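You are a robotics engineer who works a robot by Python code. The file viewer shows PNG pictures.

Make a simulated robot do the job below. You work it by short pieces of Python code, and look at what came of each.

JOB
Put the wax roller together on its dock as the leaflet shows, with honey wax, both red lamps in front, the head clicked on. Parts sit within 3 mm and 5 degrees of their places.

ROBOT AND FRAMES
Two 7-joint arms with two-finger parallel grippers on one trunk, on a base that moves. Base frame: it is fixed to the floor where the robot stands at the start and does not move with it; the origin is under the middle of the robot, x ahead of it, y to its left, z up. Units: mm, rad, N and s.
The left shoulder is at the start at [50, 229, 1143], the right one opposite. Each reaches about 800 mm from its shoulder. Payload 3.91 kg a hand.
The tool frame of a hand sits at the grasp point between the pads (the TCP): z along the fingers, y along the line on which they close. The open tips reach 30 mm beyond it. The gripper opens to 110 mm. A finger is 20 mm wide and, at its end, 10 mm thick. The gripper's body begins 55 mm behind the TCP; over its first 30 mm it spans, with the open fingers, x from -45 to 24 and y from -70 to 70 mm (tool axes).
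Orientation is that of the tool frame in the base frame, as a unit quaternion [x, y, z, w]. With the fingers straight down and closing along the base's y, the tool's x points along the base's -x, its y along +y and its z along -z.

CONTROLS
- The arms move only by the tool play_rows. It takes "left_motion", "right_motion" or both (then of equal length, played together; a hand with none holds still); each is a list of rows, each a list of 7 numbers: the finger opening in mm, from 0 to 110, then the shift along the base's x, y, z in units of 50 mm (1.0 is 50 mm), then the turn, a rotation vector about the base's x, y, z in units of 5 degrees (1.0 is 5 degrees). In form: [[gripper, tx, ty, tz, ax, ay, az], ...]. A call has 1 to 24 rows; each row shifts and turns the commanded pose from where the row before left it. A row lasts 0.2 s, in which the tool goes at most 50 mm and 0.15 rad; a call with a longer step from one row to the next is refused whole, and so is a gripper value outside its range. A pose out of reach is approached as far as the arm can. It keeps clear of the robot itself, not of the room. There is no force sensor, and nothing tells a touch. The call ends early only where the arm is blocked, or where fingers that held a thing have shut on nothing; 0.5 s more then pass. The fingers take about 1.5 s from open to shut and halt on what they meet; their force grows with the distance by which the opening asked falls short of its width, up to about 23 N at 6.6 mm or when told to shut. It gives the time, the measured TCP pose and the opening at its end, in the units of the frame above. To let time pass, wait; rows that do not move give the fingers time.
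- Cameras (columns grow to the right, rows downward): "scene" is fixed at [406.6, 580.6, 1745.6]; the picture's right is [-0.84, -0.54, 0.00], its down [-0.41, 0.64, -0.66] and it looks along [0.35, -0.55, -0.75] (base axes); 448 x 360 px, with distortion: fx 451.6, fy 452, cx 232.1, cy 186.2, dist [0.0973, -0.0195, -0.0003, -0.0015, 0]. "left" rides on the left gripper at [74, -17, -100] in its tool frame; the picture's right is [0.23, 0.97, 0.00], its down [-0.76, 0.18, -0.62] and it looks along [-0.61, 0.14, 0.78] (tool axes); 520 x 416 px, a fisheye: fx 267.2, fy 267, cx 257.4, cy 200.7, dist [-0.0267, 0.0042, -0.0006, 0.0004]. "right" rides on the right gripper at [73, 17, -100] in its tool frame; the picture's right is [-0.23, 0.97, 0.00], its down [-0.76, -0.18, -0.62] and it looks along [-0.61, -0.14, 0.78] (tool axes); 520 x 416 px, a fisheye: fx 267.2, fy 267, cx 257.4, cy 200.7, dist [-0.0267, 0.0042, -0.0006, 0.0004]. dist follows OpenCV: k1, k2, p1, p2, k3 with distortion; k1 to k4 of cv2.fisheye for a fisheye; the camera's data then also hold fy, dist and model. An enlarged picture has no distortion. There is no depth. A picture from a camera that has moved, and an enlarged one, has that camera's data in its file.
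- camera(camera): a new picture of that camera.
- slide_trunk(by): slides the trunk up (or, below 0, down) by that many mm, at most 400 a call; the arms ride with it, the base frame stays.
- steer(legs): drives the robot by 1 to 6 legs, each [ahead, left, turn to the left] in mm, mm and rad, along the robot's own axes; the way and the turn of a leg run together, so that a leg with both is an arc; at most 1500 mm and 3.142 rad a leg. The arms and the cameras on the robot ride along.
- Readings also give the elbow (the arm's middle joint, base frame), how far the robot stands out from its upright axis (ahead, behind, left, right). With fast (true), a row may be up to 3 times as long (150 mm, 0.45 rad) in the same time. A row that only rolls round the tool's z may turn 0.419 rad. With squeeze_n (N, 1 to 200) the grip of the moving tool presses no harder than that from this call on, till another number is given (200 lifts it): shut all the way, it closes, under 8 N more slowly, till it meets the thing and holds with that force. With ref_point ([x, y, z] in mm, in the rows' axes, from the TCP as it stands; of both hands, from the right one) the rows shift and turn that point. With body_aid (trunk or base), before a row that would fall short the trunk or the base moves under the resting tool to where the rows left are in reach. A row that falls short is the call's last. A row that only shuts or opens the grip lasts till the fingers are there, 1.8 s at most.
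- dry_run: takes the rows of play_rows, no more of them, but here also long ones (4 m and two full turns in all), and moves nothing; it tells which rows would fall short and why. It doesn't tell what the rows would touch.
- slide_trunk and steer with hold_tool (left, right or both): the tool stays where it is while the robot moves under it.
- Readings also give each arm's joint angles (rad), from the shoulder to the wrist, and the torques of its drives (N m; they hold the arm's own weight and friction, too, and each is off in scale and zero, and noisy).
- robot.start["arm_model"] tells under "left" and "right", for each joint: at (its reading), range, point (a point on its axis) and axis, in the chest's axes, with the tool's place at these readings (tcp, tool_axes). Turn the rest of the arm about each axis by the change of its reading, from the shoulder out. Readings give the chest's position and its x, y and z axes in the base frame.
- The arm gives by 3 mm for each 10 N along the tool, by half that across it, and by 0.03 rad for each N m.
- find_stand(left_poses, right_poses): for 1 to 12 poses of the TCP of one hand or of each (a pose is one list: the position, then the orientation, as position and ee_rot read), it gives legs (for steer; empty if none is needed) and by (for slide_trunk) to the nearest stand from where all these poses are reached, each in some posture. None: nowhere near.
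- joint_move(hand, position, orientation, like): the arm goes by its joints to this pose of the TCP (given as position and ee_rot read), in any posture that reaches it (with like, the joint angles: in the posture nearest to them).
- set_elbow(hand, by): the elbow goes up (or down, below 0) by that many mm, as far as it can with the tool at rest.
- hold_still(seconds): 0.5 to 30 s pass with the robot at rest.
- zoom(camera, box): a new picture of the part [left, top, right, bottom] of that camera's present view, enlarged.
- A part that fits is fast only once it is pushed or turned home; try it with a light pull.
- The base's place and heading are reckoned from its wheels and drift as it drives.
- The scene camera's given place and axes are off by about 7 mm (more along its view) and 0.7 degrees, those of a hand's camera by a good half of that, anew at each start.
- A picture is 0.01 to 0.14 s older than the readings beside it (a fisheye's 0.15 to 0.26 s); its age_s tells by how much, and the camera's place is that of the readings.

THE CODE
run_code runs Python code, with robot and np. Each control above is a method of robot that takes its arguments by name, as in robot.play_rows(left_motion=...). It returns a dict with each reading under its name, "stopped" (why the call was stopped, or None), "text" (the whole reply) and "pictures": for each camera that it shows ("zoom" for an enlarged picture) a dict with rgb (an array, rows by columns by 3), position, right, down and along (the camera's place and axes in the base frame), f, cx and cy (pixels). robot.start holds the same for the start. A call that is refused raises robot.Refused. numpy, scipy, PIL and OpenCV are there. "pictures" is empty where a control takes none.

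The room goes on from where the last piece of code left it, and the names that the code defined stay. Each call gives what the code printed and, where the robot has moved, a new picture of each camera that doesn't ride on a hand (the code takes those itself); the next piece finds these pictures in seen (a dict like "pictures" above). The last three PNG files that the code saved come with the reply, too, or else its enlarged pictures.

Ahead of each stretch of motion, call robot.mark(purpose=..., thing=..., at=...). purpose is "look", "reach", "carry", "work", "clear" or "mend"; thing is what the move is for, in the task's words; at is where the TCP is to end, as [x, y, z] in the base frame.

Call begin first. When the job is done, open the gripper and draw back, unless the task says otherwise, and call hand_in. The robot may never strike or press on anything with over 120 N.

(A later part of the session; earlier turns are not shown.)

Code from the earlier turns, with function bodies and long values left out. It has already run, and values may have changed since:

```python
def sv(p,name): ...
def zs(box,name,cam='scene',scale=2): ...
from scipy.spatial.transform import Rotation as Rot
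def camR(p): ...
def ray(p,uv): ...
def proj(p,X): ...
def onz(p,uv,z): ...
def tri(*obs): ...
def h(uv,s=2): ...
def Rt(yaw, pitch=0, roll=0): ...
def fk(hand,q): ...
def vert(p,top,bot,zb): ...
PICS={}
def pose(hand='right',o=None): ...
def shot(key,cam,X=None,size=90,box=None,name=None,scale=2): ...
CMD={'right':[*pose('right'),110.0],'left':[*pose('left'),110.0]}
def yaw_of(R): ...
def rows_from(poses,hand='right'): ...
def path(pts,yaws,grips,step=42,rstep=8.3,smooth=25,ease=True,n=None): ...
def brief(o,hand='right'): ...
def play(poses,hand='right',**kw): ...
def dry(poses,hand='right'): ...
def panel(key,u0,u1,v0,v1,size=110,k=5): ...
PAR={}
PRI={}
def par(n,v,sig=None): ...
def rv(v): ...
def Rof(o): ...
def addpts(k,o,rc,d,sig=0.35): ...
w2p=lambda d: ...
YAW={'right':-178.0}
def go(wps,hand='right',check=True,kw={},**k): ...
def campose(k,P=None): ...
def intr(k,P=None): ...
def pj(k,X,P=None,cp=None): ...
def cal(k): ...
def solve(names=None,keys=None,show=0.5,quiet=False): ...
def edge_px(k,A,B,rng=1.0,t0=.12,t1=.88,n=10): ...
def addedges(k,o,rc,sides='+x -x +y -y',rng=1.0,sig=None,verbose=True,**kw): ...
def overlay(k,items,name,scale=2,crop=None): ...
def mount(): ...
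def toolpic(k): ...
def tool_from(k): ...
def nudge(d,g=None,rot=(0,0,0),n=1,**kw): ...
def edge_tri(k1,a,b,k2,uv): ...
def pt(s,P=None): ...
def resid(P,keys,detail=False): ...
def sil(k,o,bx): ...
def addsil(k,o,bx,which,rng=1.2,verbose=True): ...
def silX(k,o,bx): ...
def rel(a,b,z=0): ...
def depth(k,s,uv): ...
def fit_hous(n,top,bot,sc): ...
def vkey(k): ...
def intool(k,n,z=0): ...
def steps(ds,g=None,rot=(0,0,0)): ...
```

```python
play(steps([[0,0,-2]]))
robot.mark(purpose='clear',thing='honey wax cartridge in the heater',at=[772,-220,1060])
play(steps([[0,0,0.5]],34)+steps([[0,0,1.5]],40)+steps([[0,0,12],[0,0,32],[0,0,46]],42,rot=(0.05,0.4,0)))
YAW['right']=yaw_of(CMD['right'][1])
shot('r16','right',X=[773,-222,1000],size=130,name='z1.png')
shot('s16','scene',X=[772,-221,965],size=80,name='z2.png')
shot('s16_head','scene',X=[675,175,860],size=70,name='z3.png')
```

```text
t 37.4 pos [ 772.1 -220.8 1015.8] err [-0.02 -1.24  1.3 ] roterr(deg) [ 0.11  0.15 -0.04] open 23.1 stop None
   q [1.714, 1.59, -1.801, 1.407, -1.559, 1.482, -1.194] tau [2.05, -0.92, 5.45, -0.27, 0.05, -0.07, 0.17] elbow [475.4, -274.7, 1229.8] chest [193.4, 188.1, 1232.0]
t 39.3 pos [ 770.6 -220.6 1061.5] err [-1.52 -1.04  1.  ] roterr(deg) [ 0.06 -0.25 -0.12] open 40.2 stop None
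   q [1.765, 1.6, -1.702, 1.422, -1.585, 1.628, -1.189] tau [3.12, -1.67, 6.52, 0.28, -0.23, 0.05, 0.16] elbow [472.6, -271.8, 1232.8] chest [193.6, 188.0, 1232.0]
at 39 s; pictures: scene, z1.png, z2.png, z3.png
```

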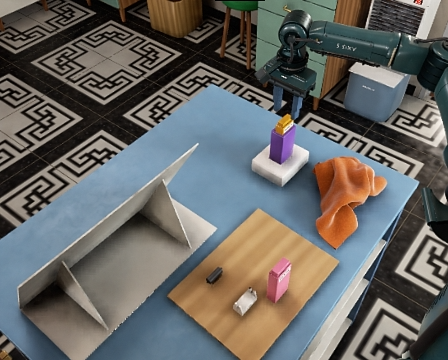

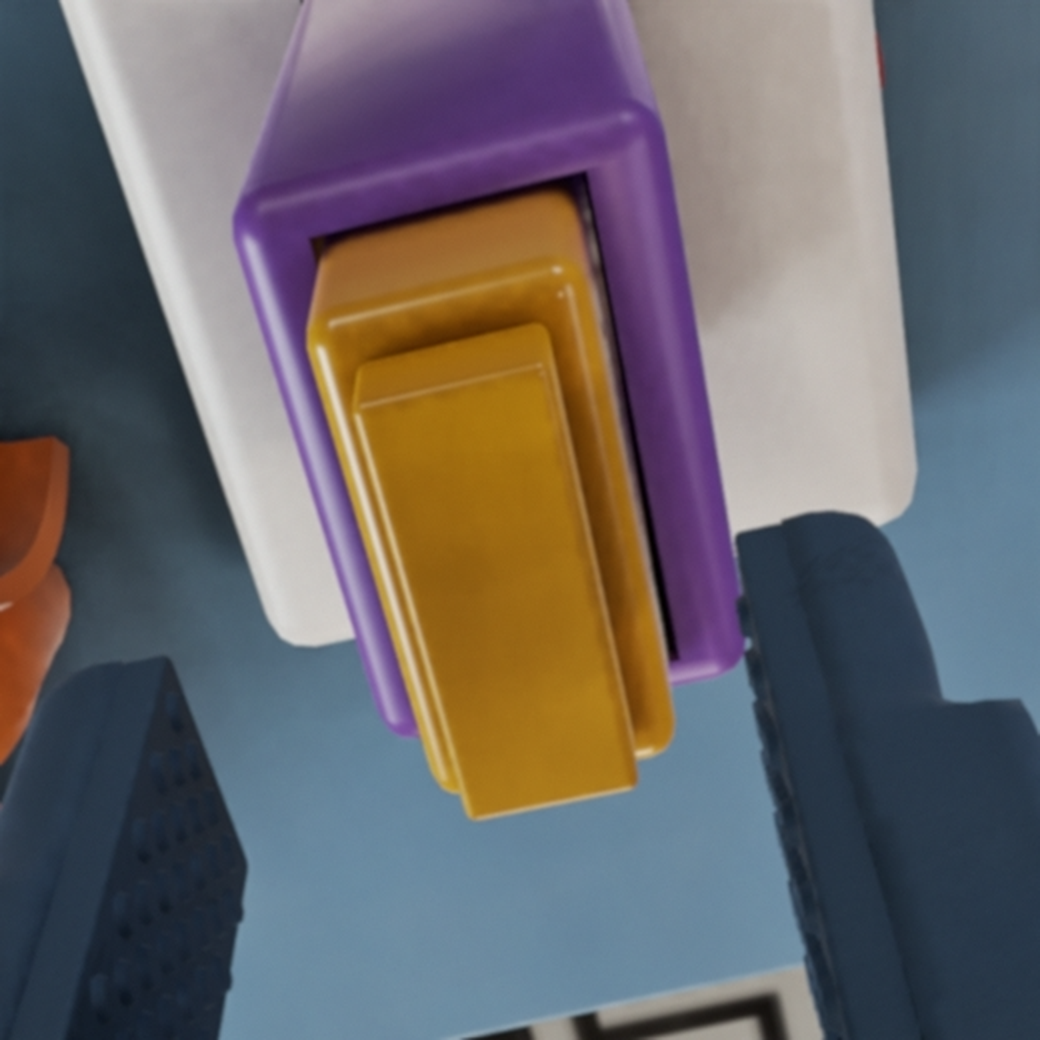

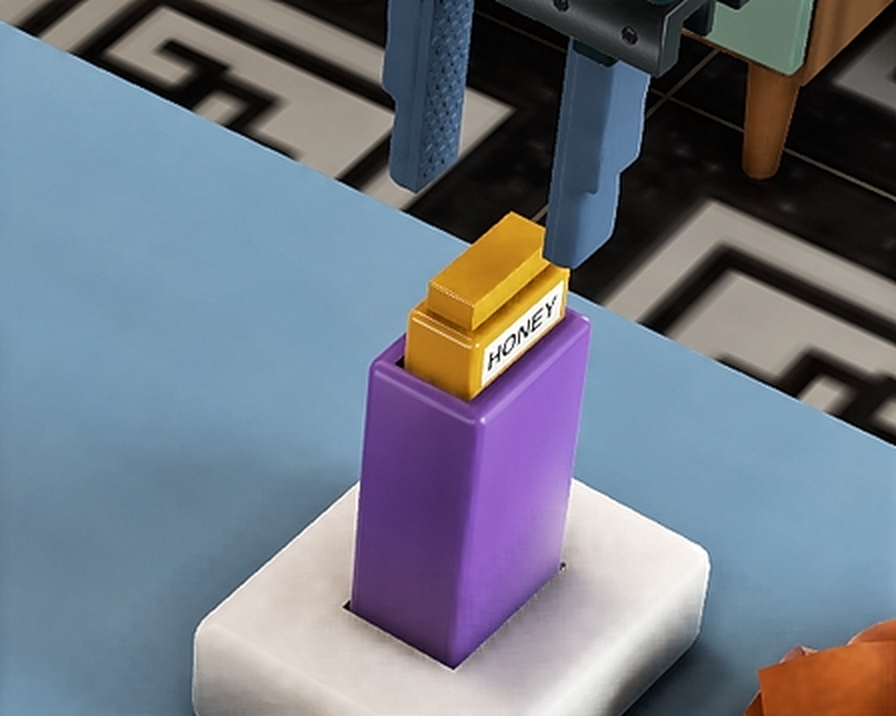

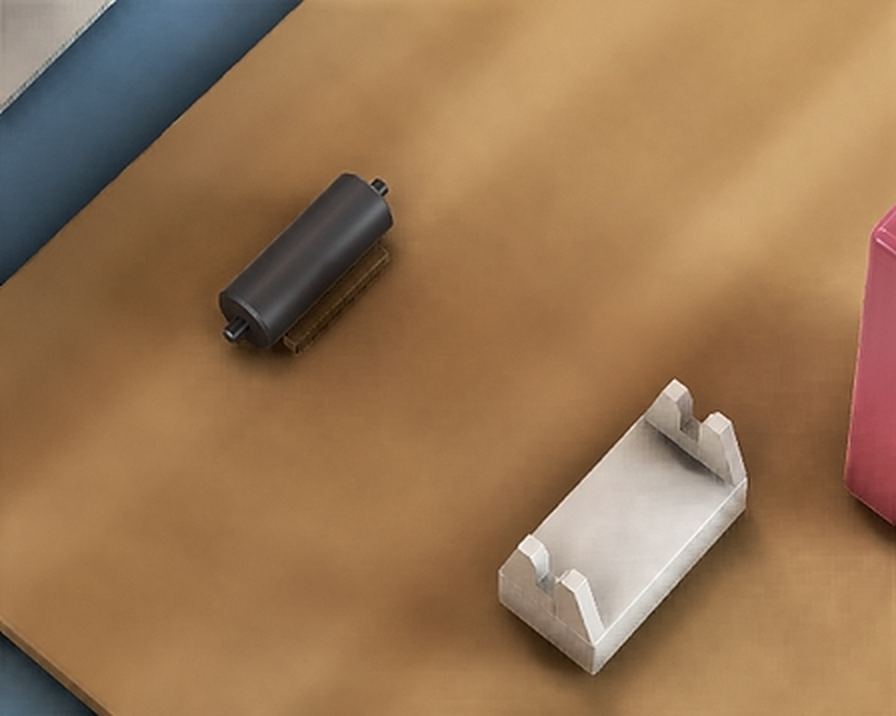

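```python
par('C',[772.3,-222.4,1011,-7.5],[50,50,50,20])
addpts('r16','C','neck',{(-1,1):(352,407),(1,1):(553,361),(1,-1):(638,787),(-1,-1):(470,822)},.25)
addpts('r16','H','bore',{(-1,1):(309,238),(1,1):(586,172),(1,-1):(679,659)},.2)
addpts('s16','C','neck',{(1,1):(429,281),(-1,1):(473,304),(1,-1):(512,211)},.5)
par('head',[637,186,848.3,-7.5],[50,50,1,20]); par('hb',[26,50,0],[3,3,.001]); par('ht',[26,50,13],[3,3,3]); par('eo',[15,50,30],[3,3,5])
addpts('s16_head','head','hb',{(-1,1):(594,675),(1,1):(499,599),(-1,-1):(745,508)},.4)
addpts('s16_head','head','ht',{(-1,1):(595,646),(1,1):(499,571),(-1,-1):(747,481)},.4)
addpts('s16_head','head','eo',{(1,1):(517,545),(-1,1):(575,589),(1,-1):(674,379),(-1,-1):(731,421)},.4)
addpts('r10_small','head','hb',{(1,1):(250,777),(1,-1):(555,743)},.3)
addpts('r10_small','head','eo',{(-1,1):(272,979),(-1,-1):(594,945),(1,1):(267,894),(1,-1):(601,860)},.3)
addpts('r3_small','head','hb',{(1,-1):(896,602)},.4)
addpts('r3_small','head','eo',{(1,1):(653,736),(-1,1):(681,801),(-1,-1):(913,752),(1,-1):(888,684)},.4)
addpts('r1_small','head','hb',{(-1,1):(691,227),(-1,-1):(414,115)},.5)
solve(quiet=['C','H','head','hb','ht','eo','honey'],show=1.)
print(rel('C','H'))
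for uv in [(782,477),(840,518),(726,644),(667,601)]:
    X=onz(cal('s5'),h(uv),PAR['honey'][2]); print('rose neck',X,Rof(PAR['head']).T@(X-PAR['head'][:3]))
overlay('r10_small',[('head','hb'),('head','ht'),('head','eo')],'z1.png',4,crop=[400,1400,1300,2050])
overlay('s16_head',[('head','hb'),('head','ht'),('head','eo')],'z2.png',6,crop=[1400,1080,2350,2080])
```

```text
chi2 143.3 n 490 it 3
  C [ 772.25 -223.01 1010.8    -7.68] +- [0.54 0.63 0.98 0.36]
  H [ 772.81 -222.55  981.38   -7.43] +- [0.53 0.56 0.89 0.18]
  eo [14.87 49.9  30.68] +- [0.23 0.25 0.46]
  hb [25.62 49.39  0.  ] +- [0.37 0.29 0.  ]
  head [636.38 184.76 848.62  -8.23] +- [0.5  0.44 0.77 0.21]
  honey [698.93 224.55 962.26 -91.98] +- [0.48 0.43 0.71 0.18]
  ht [25.66 48.81 12.32] +- [0.49 0.51 0.66]
   res ('r1_dock', ('dock', 'pocket', 1, 1)) [0.55 1.05]
   res ('r2_hous', ('hous', 'hbox', -1, -1, 1), ('hous', 'hbox', 1, -1, 1)) [0.79 1.06]
[-0.49 -0.52 29.42]
rose neck [595.57 105.19 962.26] [-29.01 -84.6  113.64]
rose neck [580.46 107.57 962.26] [-44.3  -84.4  113.64]
rose neck [586.15 146.9  962.26] [-44.3  -44.66 113.64]
rose neck [601.37 144.54 962.26] [-28.9  -44.81 113.64]
at 39 s; pictures: z1.png, z2.png
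```

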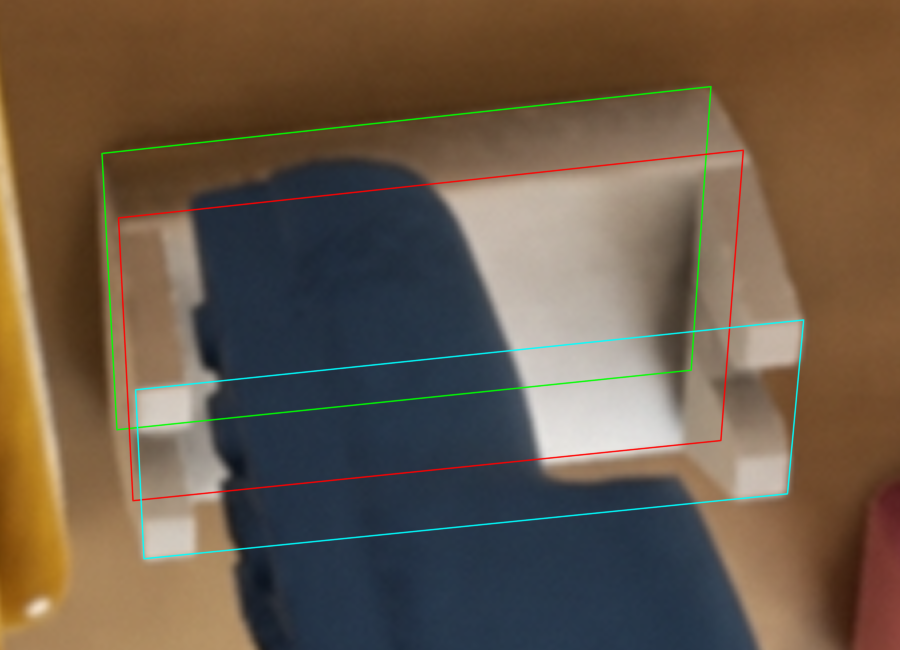

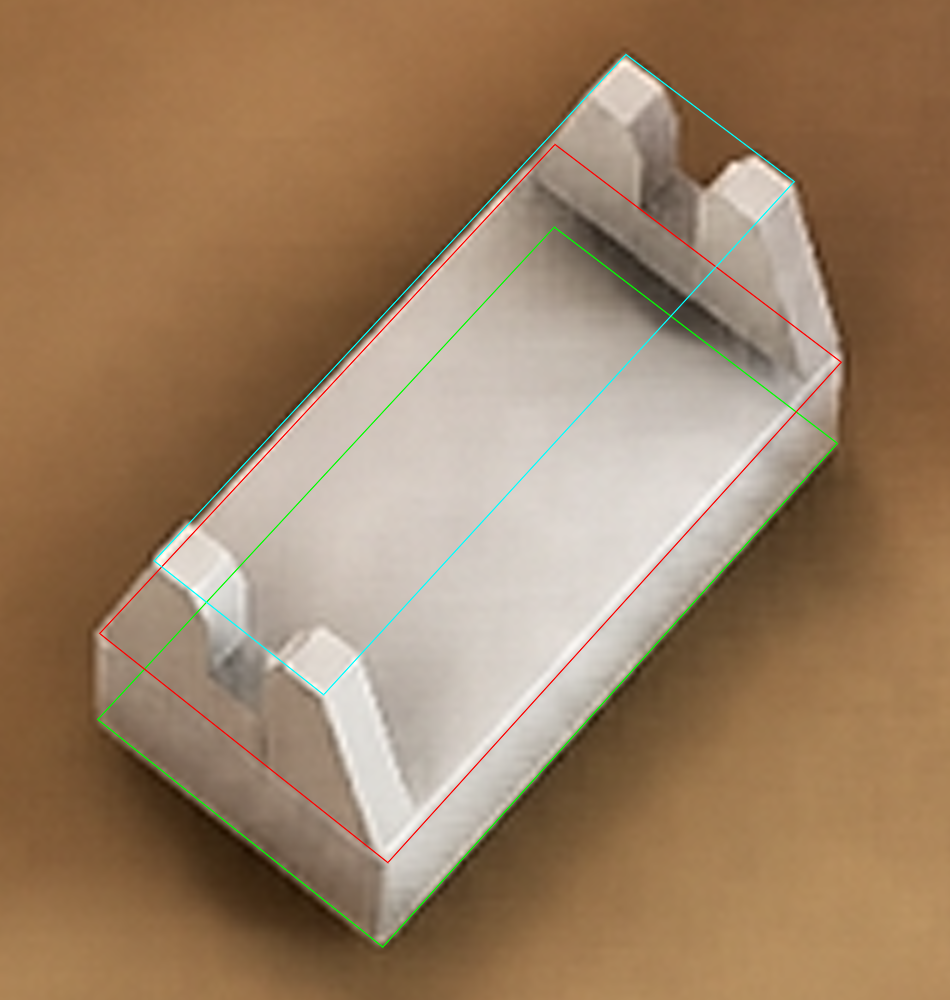

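```python
t,Rm=tool_from('r5_hous')
def in_tool_plane(k,uv,axis,val):
    o,d=ray(cal(k),h(uv)); o=Rm.T@(o-t); d=Rm.T@d; return o+d*(val-o[axis])/d[axis]
for uv in [(724,63),(632,152),(632,255),(716,165)]: print('box x=-45',in_tool_plane('s5',uv,0,-45))
for uv in [(553,110),(550,208),(424,337)]: print('x=-24',in_tool_plane('s5',uv,0,-24))
for uv in [(250,225)]: print('x=24',in_tool_plane('s5',uv,0,24))
B=lambda x0,x1,y0,y1,z:[t+Rm@np.array(v) for v in ([x0,y0,z],[x1,y0,z],[x1,y1,z],[x0,y1,z])]
overlay('s5',[B(-24,24,-70,70,-55),B(-45,-24,-20,20,-70),B(-45,-24,-20,20,-105)],'z1.png')
```

```text
box x=-45 [ -45.     10.61 -101.22]
box x=-45 [ -45.    -20.11 -103.36]
box x=-45 [-45.   -16.6  -64.81]
box x=-45 [-45.    12.09 -65.51]
x=-24 [-24.   -17.7  -96.79]
x=-24 [-24.   -16.39 -62.22]
x=-24 [-24.   -57.73 -62.29]
x=24 [ 24.   -55.12 -55.07]
at 39 s; pictures: z1.png
```

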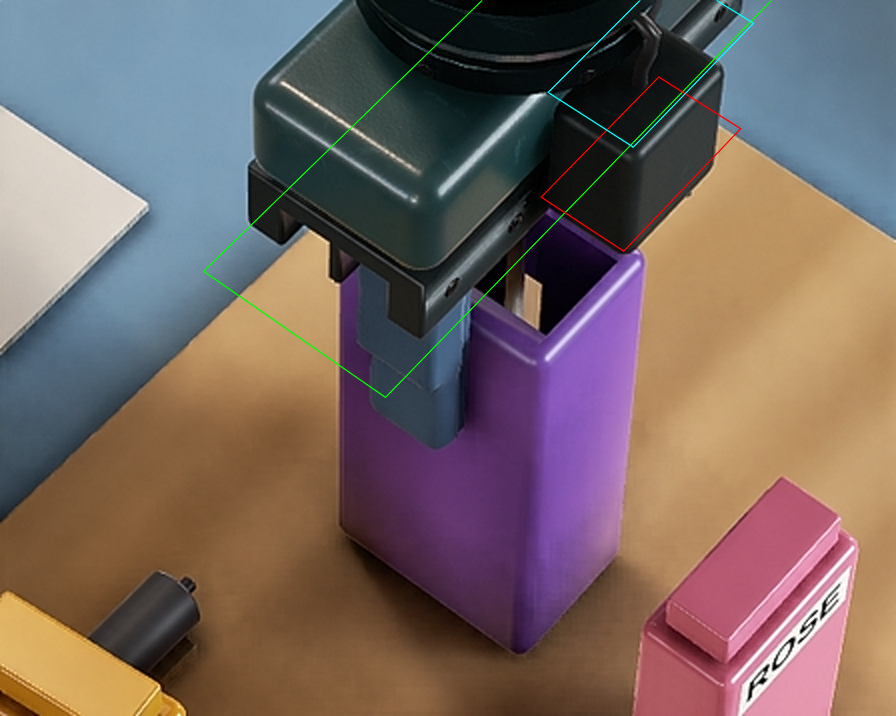

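```python
ex_,ey_,ez_,eyaw=PAR['head']; EY=eyaw-90
W=[([700,-20,1062],EY,42),([ex_+2.5,ey_+1,1015],EY,40),([ex_+2.5,ey_+1,922],EY,38)]
go(W,check='only')
robot.mark(purpose='reach',thing='roller head',at=[float(ex_),float(ey_),880])
go(W)
shot('r17','right',X=[ex_,ey_,ez_+15],size=130)
overlay('r17',[('head','hb'),('head','ht'),('head','eo')],'z1.png')
shot('r17_roll','right',X=[726,166,857],size=90,name='z2.png')
```

```text
14 rows
every row is in reach
14 rows
t 42.6 pos [639.1 182.3 919.6] err [ 0.22 -3.46 -2.4 ] roterr(deg) [ 0.17  0.15 -0.21] open 37.7 stop None
   q [1.504, 0.826, -1.899, 1.95, -1.758, 1.237, 0.171] tau [7.34, 2.36, 5.99, 1.0, -0.18, 0.01, 0.17] elbow [625.9, -101.0, 1212.3] chest [193.7, 187.9, 1232.1]
at 43 s; pictures: scene, z1.png, z2.png
```

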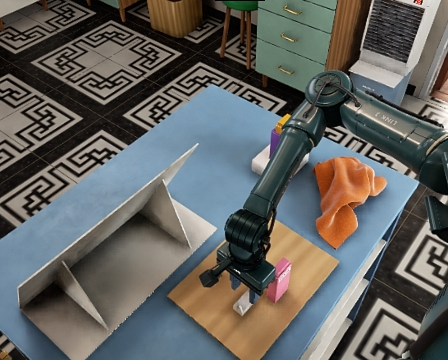

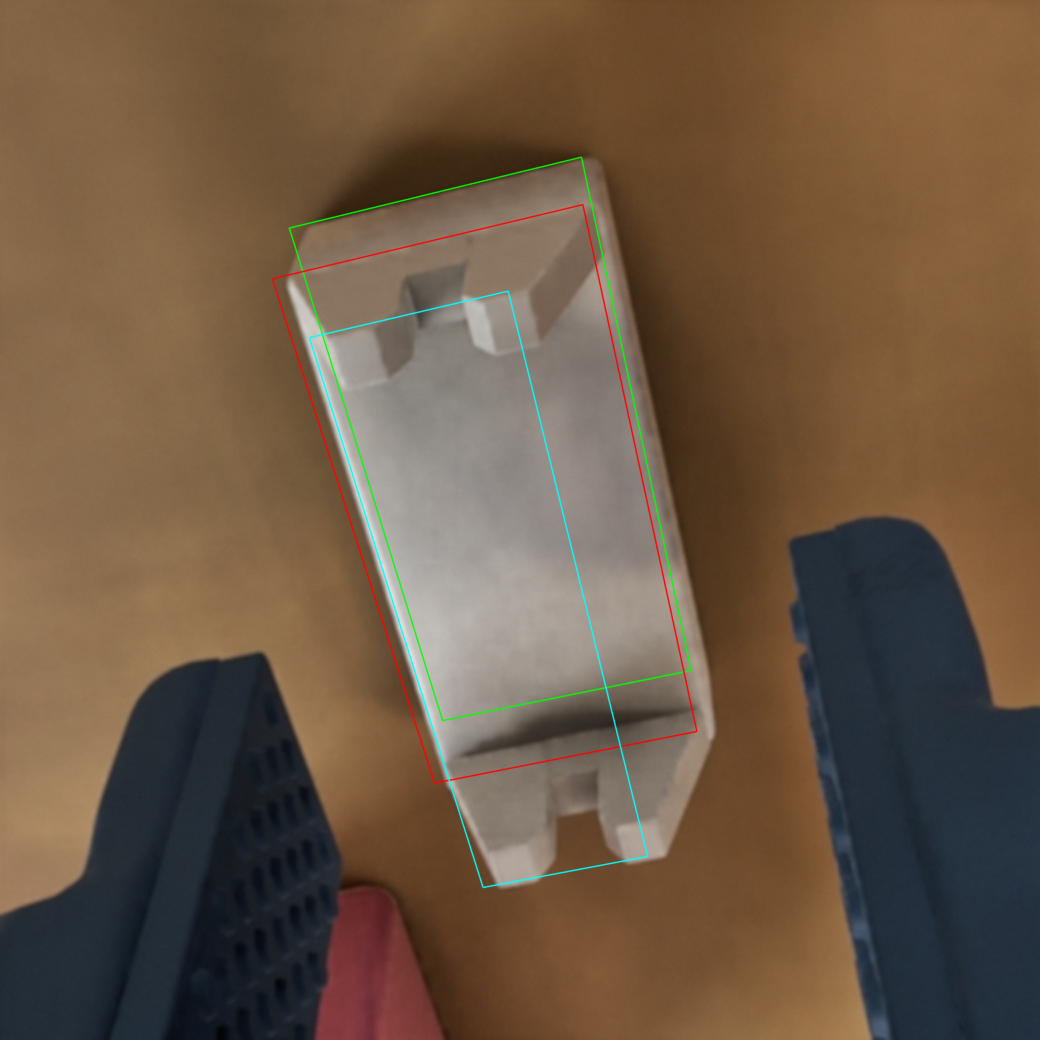

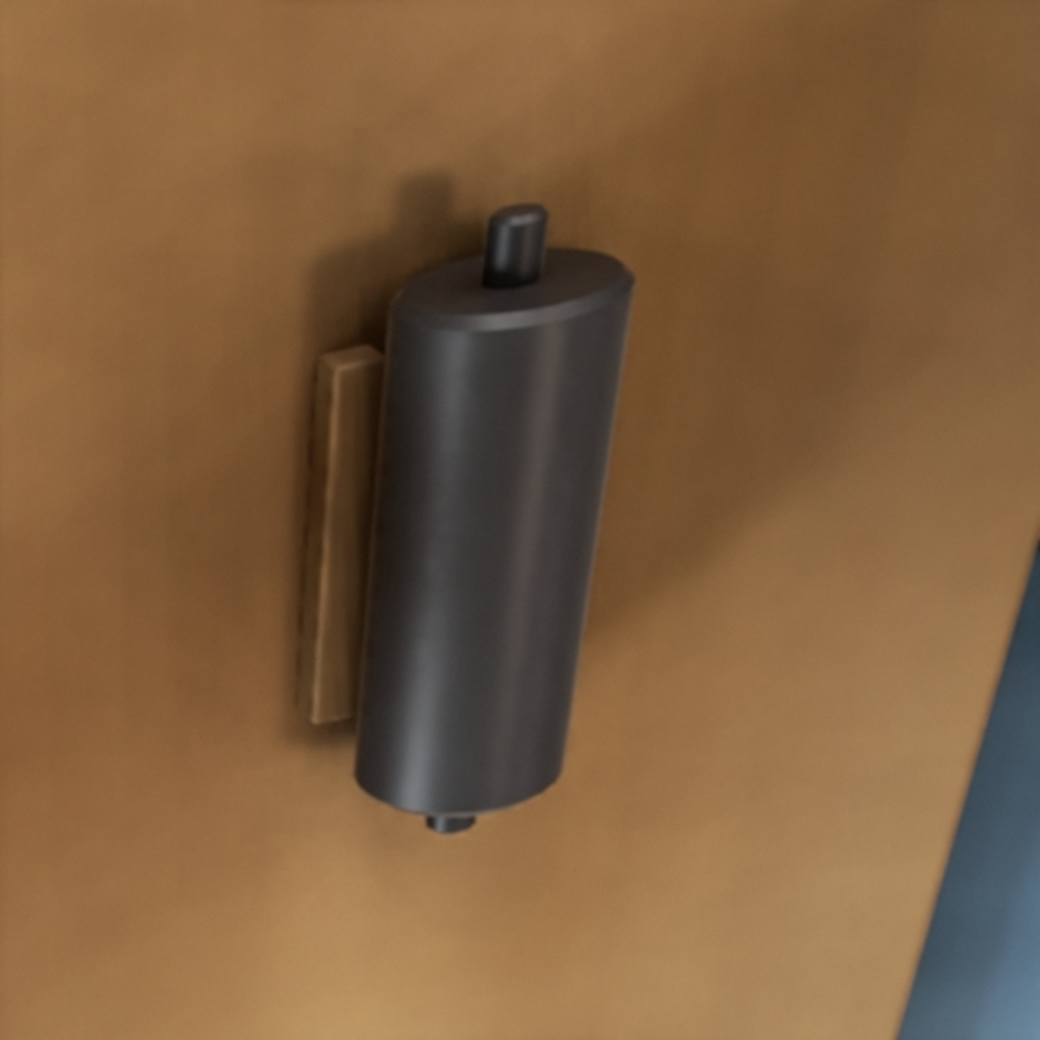

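```python
addpts('r17','head','hb',{(-1,1):(305,225),(1,1):(601,155)},.3)
addpts('r17','head','ht',{(-1,1):(285,281),(1,-1):(716,737)},.3)
addpts('r17','head','eo',{(-1,1):(325,337),(1,1):(526,288),(1,-1):(667,855),(-1,-1):(499,887)},.2)
solve(quiet=True,show=1.2)
addedges('r17','head','hb','+y',rng=.6); addedges('r17','head','ht','-x',rng=.6)
solve(quiet=['head','hb','ht','eo','honey'],show=1.2)
d=intool('r17','head')
dy=PAR['head'][3]-90-yaw_of(Rot.from_matrix(tool_from('r17')[1])); print(dy)
c=CMD['right'][0]; T=c+d+[0,0,32]
EY=EY+dy
go([([T[0],T[1],c[2]-12],EY,37),(T,EY,36)],step=14,smooth=4)
shot('r18','right',box=[180,100,330,240])
overlay('r18',[('head','hb'),('head','ht'),('head','eo')],'z1.png')
shot('s18','scene',X=[620,170,910],size=90,name='z2.png')
```

```text
chi2 147.6 n 506 it 3
r17 hb +y:[0.04 0.06]
r17 ht -x:[0.1  0.12]
chi2 145.6 n 510 it 3
  eo [14.97 49.88 30.64] +- [0.16 0.21 0.41]
  hb [25.61 49.38  0.  ] +- [0.35 0.27 0.  ]
  head [636.61 184.74 848.77  -8.14] +- [0.46 0.41 0.75 0.17]
  honey [699.12 224.48 962.36 -92.  ] +- [0.45 0.4  0.69 0.18]
  ht [26.05 48.8  12.6 ] +- [0.31 0.51 0.6 ]
tool [639.21 181.49 920.19] yaw -98.44 tool z [ -0.21   0.03 -57.3 ] | head minus tool [ -2.6    3.25 -71.43] in tool [ 2.83 -2.79 71.44]
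0.2993521628917506
4 rows
t 43.8 pos [635.7 188.8 881.6] err [-0.58 -0.21 -0.97] roterr(deg) [0.26 0.23 0.07] open 37.7 stop None
   q [1.422, 0.777, -1.923, 1.89, -1.829, 1.175, 0.182] tau [6.94, 2.1, 5.48, 1.16, -0.28, -0.07, 0.17] elbow [630.7, -90.6, 1191.7] chest [193.6, 188.1, 1232.0]
at 44 s; pictures: scene, z1.png, z2.png
```

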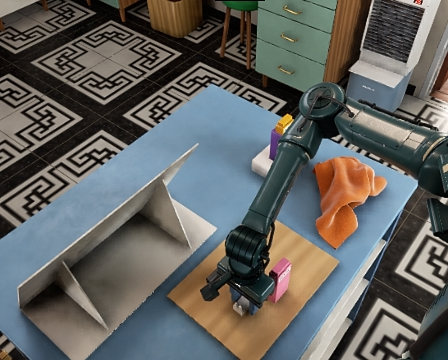

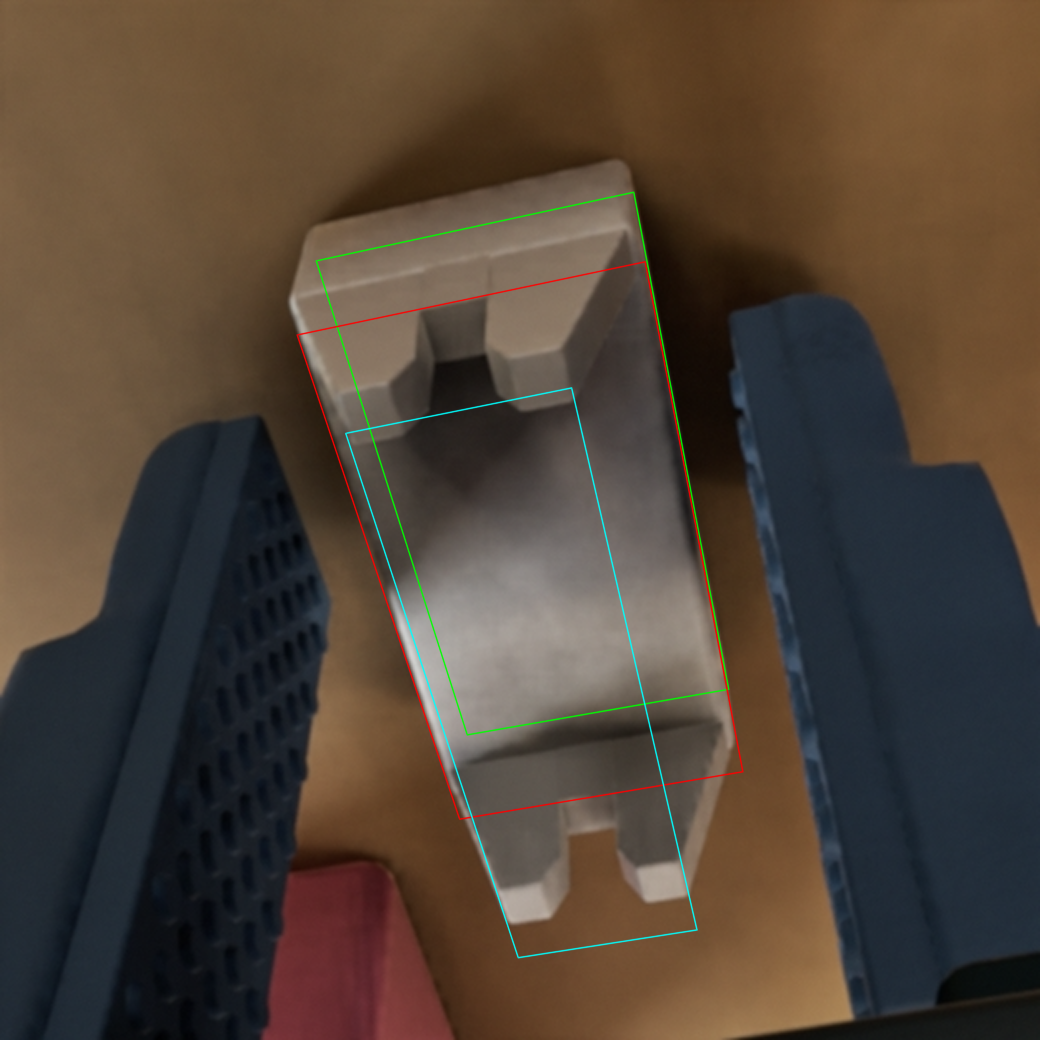

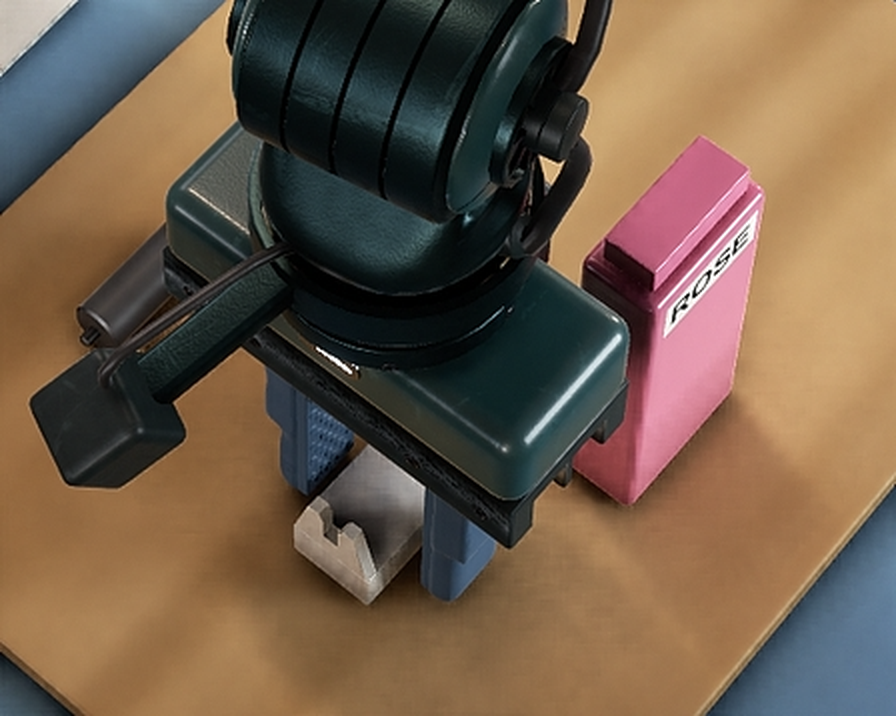

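```python
addpts('r18','head','hb',{(-1,1):(308,227),(1,1):(626,156)},.3)
addpts('r18','head','ht',{(-1,1):(288,300),(1,-1):(735,743)},.3)
addpts('r18','head','eo',{(-1,1):(338,392),(1,1):(563,346),(1,-1):(688,897),(-1,-1):(510,925)},.2)
PRI[PICS['r18']['vk']][1][:3]=1.5
solve(quiet=True,show=1.2)
addedges('r18','head','hb','+y',rng=.6)
solve(quiet=['head',PICS['r18']['vk']],show=1.2)
d=intool('r18','head')
print({n:PAR[n] for n in PAR if n.startswith('v_')})
```

```text
chi2 146.4 n 526 it 3
r18 hb +y:[0.07 0.06]
chi2 146.4 n 528 it 3
  head [636.55 184.89 848.55  -8.18] +- [0.44 0.4  0.74 0.15]
  v_right_635.7_188.8_881.6 [-0.28 -1.79  1.33 -0.08  0.    0.05] +- [0.54 0.59 0.64 0.15 0.16 0.14]
tool [636.08 186.68 882.  ] yaw -97.8 tool z [ -0.1    0.02 -57.3 ] | head minus tool [  0.48  -1.78 -33.45] in tool [-1.71  0.78 33.45]
{'v_right_607_246_1266_25': array([-0.16, -0.42, -0.88, -0.07,  0.02, -0.09]), 'v_right_900_134_1178_-178': array([-0.35, -0.41,  0.09,  0.24,  0.07,  0.75]), 'v_right_674_91_1084_172': array([ 0.2 ,  0.02, -0.26, -0.12, -0.06, -0.  ]), 'v_right_672_91_962_173': array([ 0.29, -0.25, -0.22, -0.02,  0.02, -0.14]), 'v_right_675_92_962_173': array([-1.34, -0.49,  0.51, -0.03,  0.09,  0.  ]), 'v_right_774_-221_1012_-98': array([-0.37,  0.33, -0.16, -0.11,  0.15, -0.04]), 'v_right_772_-224_991_-97': array([-0.22, -0.21,  0.17, -0.02,  0.03, -0.03]), 'v_right_772_-223_970_-97': array([ 0.19,  0.68, -0.64,  0.14, -0.13, -0.  ]), 'v_right_772_-221_1035_-97': array([ 0.68, -0.65,  0.78,  0.16, -0.  ,  0.  ]), 'v_right_698_227_1004_178': array([ 1.46,  1.36, -0.88, -0.19,  0.21, -0.13]), 'v_right_672.0_91.1_962.5': array([ 1.1 , -0.05, -0.38, -0.05, -0.06, -0.12]), 'v_right_700.4_222.8_966.6': array([0.37, 0.19, 0.21, 0.02, 0.07, 0.02]), 'v_right_774.3_-220.5_1109.0':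 array([-0.15, -0.51,  0.38,  0.21,  0.05,  0.03]), 'v_right_770.6_-220.6_1061.5': array([-0.74,  1.05,  0.24,  0.07,  0.04, -0.13]), 'v_right_698.2_226.7_1003.5': array([ 0.04,  0.34,  0.08,  0.02, -0.01, -0.05]), 'v_right_639.1_182.3_919.6': array([-0.96,  0.28, -0.4 ,  0.03,  0.04, -0.13]), 'v_right_635.7_188.8_881.6': array([-0.28, -1.79,  1.33, -0.08,  0.  ,  0.05])}
at 44 s; pictures: none, as the robot has not moved
```

```python
P=nudge([0.5,-1.5,-1.8],30,rot=(0,0,-0.3)); P.append((P[-1][0],P[-1][1],0.0)); YAW['right']=EY=EY-0.3
play(P)
shot('r19','right',box=[180,100,330,240],name='z1.png')
```

```text
t 44.6 pos [636.7 185.8 880.7] err [-0.08 -1.71 -0.07] roterr(deg) [ 0.1   0.24 -0.21] open 25.3 stop None
   q [1.419, 0.782, -1.923, 1.888, -1.829, 1.171, 0.185] tau [6.12, 1.64, 5.06, 0.34, -0.22, -0.01, 0.08] elbow [625.8, -88.6, 1189.6] chest [193.5, 188.1, 1232.1]
at 45 s; pictures: scene, z1.png
```

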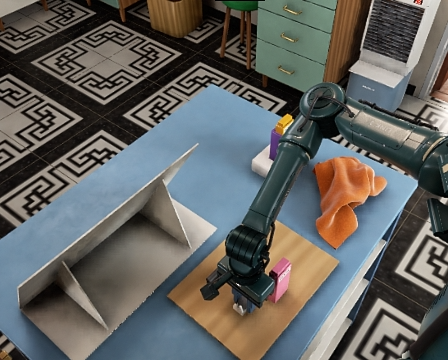

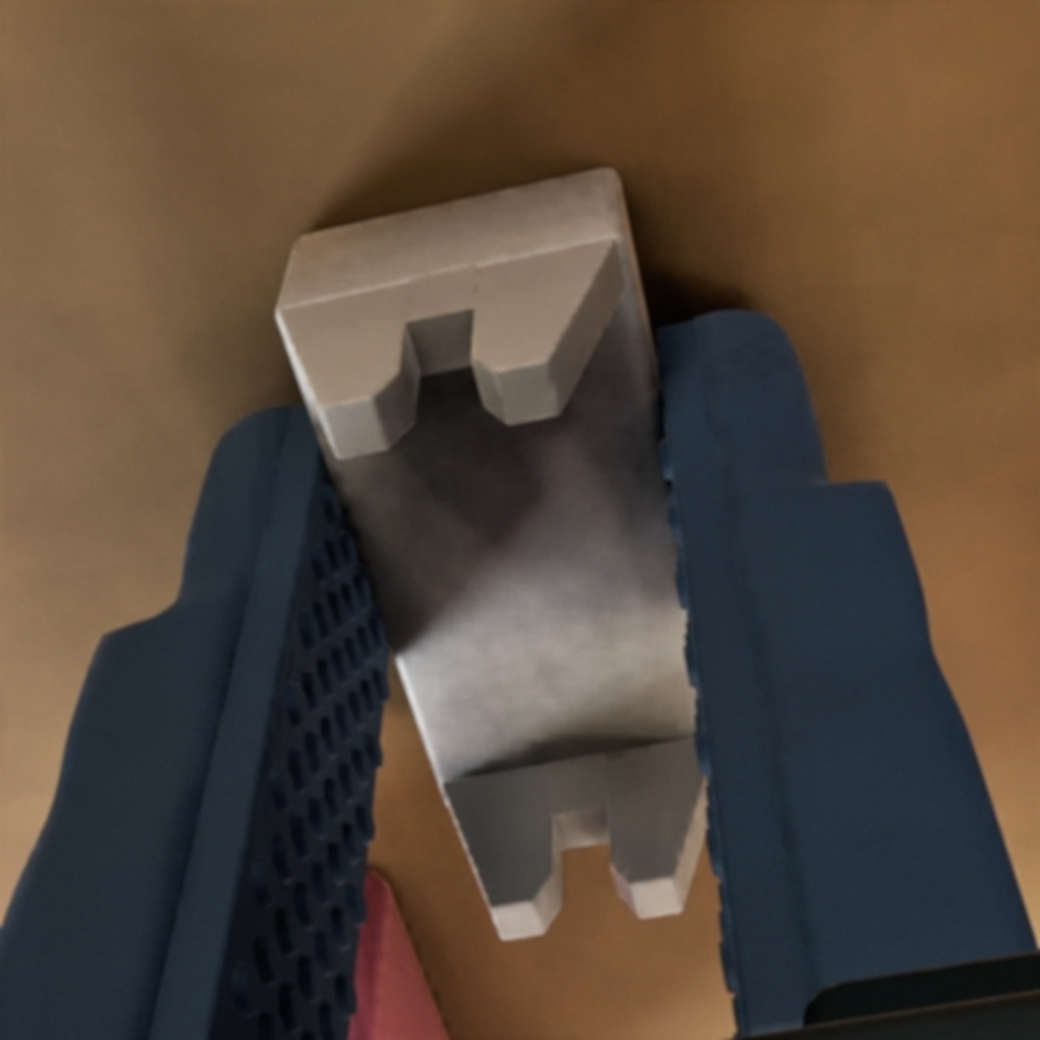

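```python
Cx,Cy,Cz,Cyaw=PAR['C']; DY=EY+(Cyaw-PAR['head'][3]); print(PAR['C'],DY)
c=CMD['right'][0]
W=[(c+[1,0,20],EY,0),(c+[14,0,135],EY,0),([705,-20,1078],DY,0),([Cx+.5,Cy+1,1078],DY,0),([Cx+.5,Cy+1,1051],DY,0)]
go(W,check='only')
robot.mark(purpose='carry',thing='roller head onto the honey cartridge',at=[float(Cx),float(Cy),1034])
go(W,smooth=18)
shot('r20','right',box=[180,100,330,240],name='z1.png')
shot('s20','scene',X=[772,-221,1005],size=62,name='z2.png')
```

```text
[ 772.25 -222.98 1010.79   -7.7 ] -97.74623794326226
15 rows
every row is in reach
15 rows
t 48.1 pos [ 773.4 -223.1 1048.7] err [ 0.65 -1.12 -2.3 ] roterr(deg) [ 0.1   0.24 -0.12] open 25.3 stop None
   q [1.655, 1.593, -1.632, 1.403, -1.574, 1.592, -1.194] tau [2.64, 0.03, 5.98, -0.61, -0.04, -0.11, 0.18] elbow [475.6, -274.1, 1235.0] chest [193.5, 188.1, 1232.0]
at 48 s; pictures: scene, z1.png, z2.png
```

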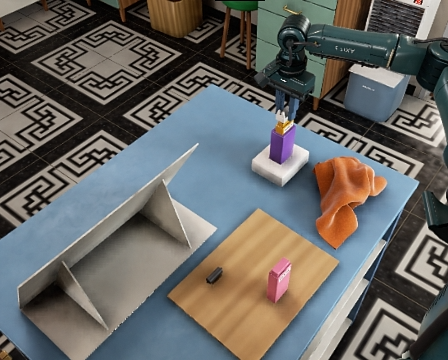

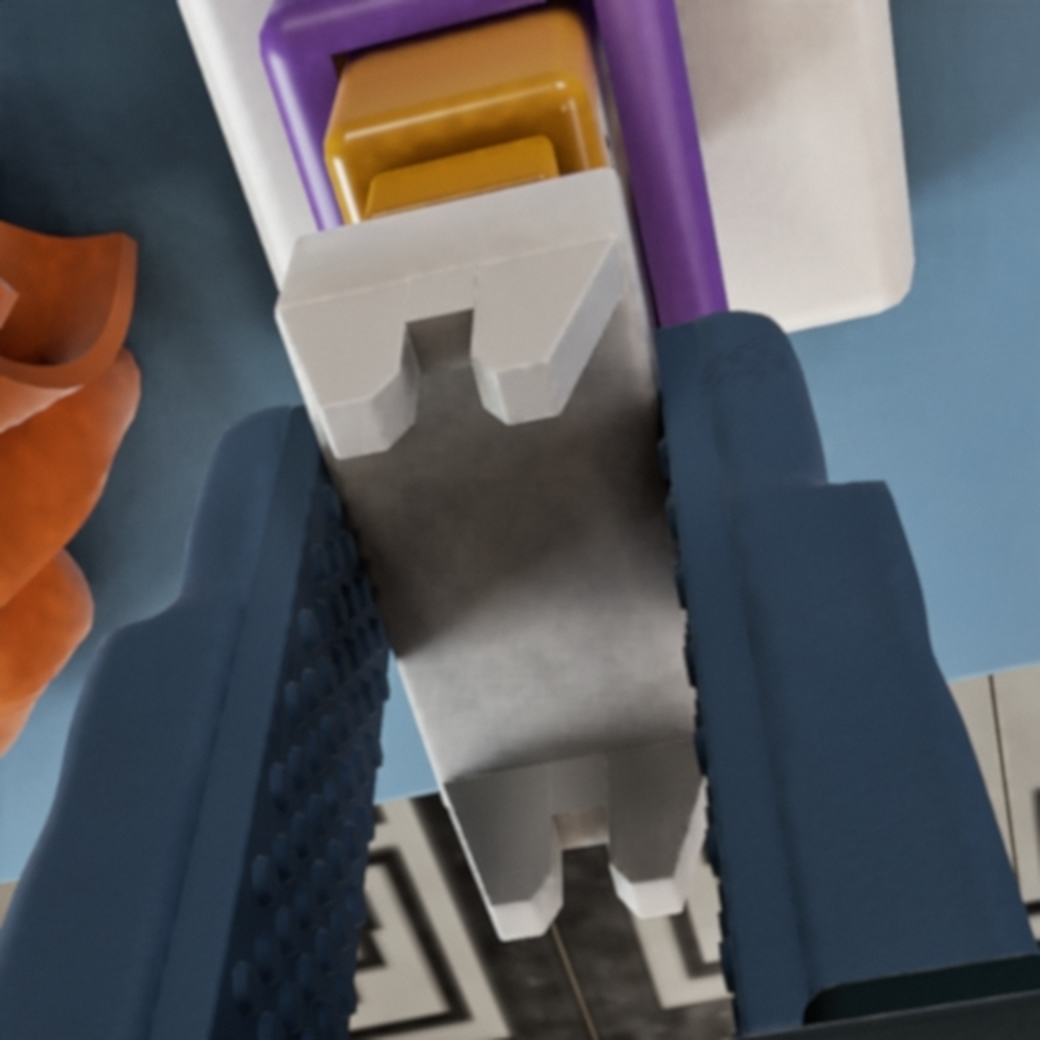

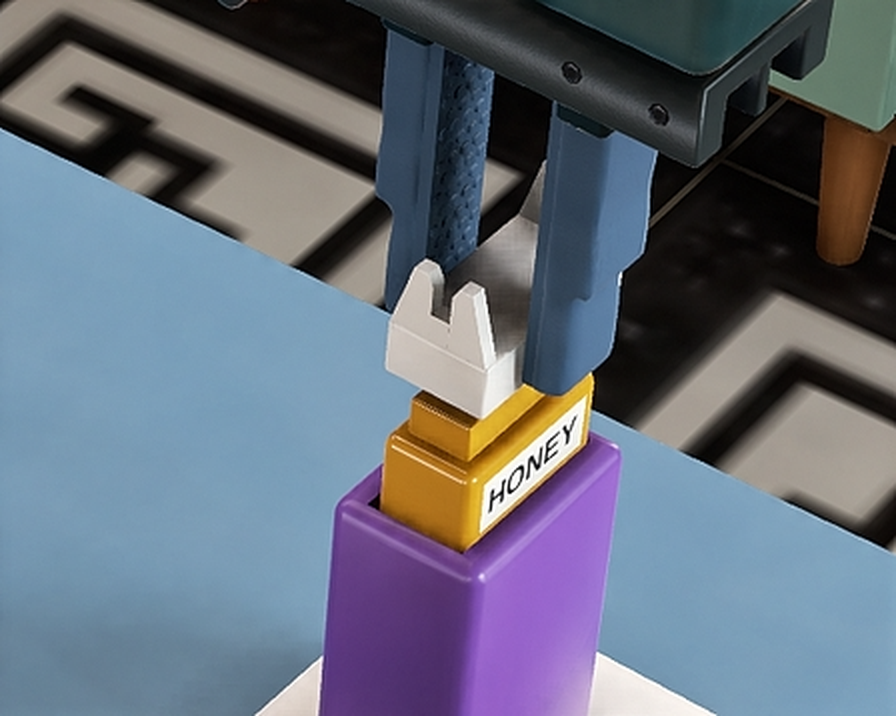

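```python
shot('r20b','right',box=[180,40,330,180])
par('nb',[16,40,-8.7],[.5,.5,1])
addpts('r16','C','nb',{(-1,1):(358,365),(1,1):(547,320)},.25)
addpts('r20','C','nb',{(-1,1):(373,175),(1,1):(553,133)},.25)
addpts('r20','H','bore',{(-1,1):(331,55)},.25)
addpts('s20','C','neck',{(1,1):(412,396),(-1,1):(470,427)},.4)
addpts('s20','C','nb',{(1,1):(409,430),(-1,1):(468,462)},.4)
def head_hand(k,n):
    addpts(k,n,'hb',{(-1,1):(295,238),(1,1):(615,165)},.25)
    addpts(k,n,'ht',{(-1,1):(274,312)},.3)
    addpts(k,n,'eo',{(-1,1):(320,406),(1,1):(546,361),(1,-1):(683,913),(-1,-1):(502,941)},.2)
par('e20',[773,-223,1017,-7.7,0,0],[50,50,50,20,.5,.5]); head_hand('r20','e20')
addpts('s20','e20','hb',{(1,1):(385,369),(-1,1):(481,421)},.35)
addpts('s20','e20','ht',{(1,1):(388,319),(-1,1):(485,370)},.4)
addpts('s20','e20','eo',{(1,1):(414,268),(-1,1):(473,298)},.4)
solve(quiet=True,show=1.2)
addedges('r20b','H','bore','+y',rng=.7); addsil('r20b','H','hbox','-x+y:.35:.9 -x+z:.65:.95 +x+z:.5:.95',rng=.8)
addedges('r20','e20','hb','+y',rng=.5); addedges('s20','e20','hb','+y',rng=.8)
solve(quiet=['e20','C','H','nb'],show=1.2)
print('head rel neck',rel('e20','C'),PAR['e20'][3]-PAR['C'][3]); intool('r20','e20')
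overlay('r20b',[('H','bore'),('C','neck'),('C','nb'),('e20','hb')],'z1.png')
overlay('s20',[('H','bore'),('C','neck'),('C','nb'),('e20','hb'),('e20','eo')],'z2.png',6,crop=[950,700,1950,1750])
```

```text
chi2 162.5 n 572 it 3
r20b bore +y:[0.14 0.04]
r20b hbox -x+y:[-0.59 -0.3 ] -x+z:[0.22 0.17] +x+z:[-0.18 -0.26]
r20 hb +y:[0.02 0.01]
s20 hb +y:[0.07 0.18]
chi2 167.7 n 584 it 3
  C [ 772.15 -222.87 1010.99   -7.61] +- [0.48 0.55 0.86 0.3 ]
  H [ 772.74 -222.45  981.28   -7.43] +- [0.47 0.52 0.82 0.17]
  e20 [ 772.36 -225.37 1017.52   -7.74   -0.09   -0.29] +- [0.52 0.57 0.85 0.28 0.3  0.38]
  nb [15.94 40.   -9.24] +- [0.22 0.38 0.41]
head rel neck [ 0.53 -2.44  6.53] -0.13332163075875592
tool [ 772.46 -223.79 1049.4 ] yaw -97.71 tool z [ -0.07   0.04 -57.3 ] | e20 minus tool [ -0.1   -1.57 -31.89] in tool [-1.59  0.15 31.89]
at 48 s; pictures: z1.png, z2.png
```

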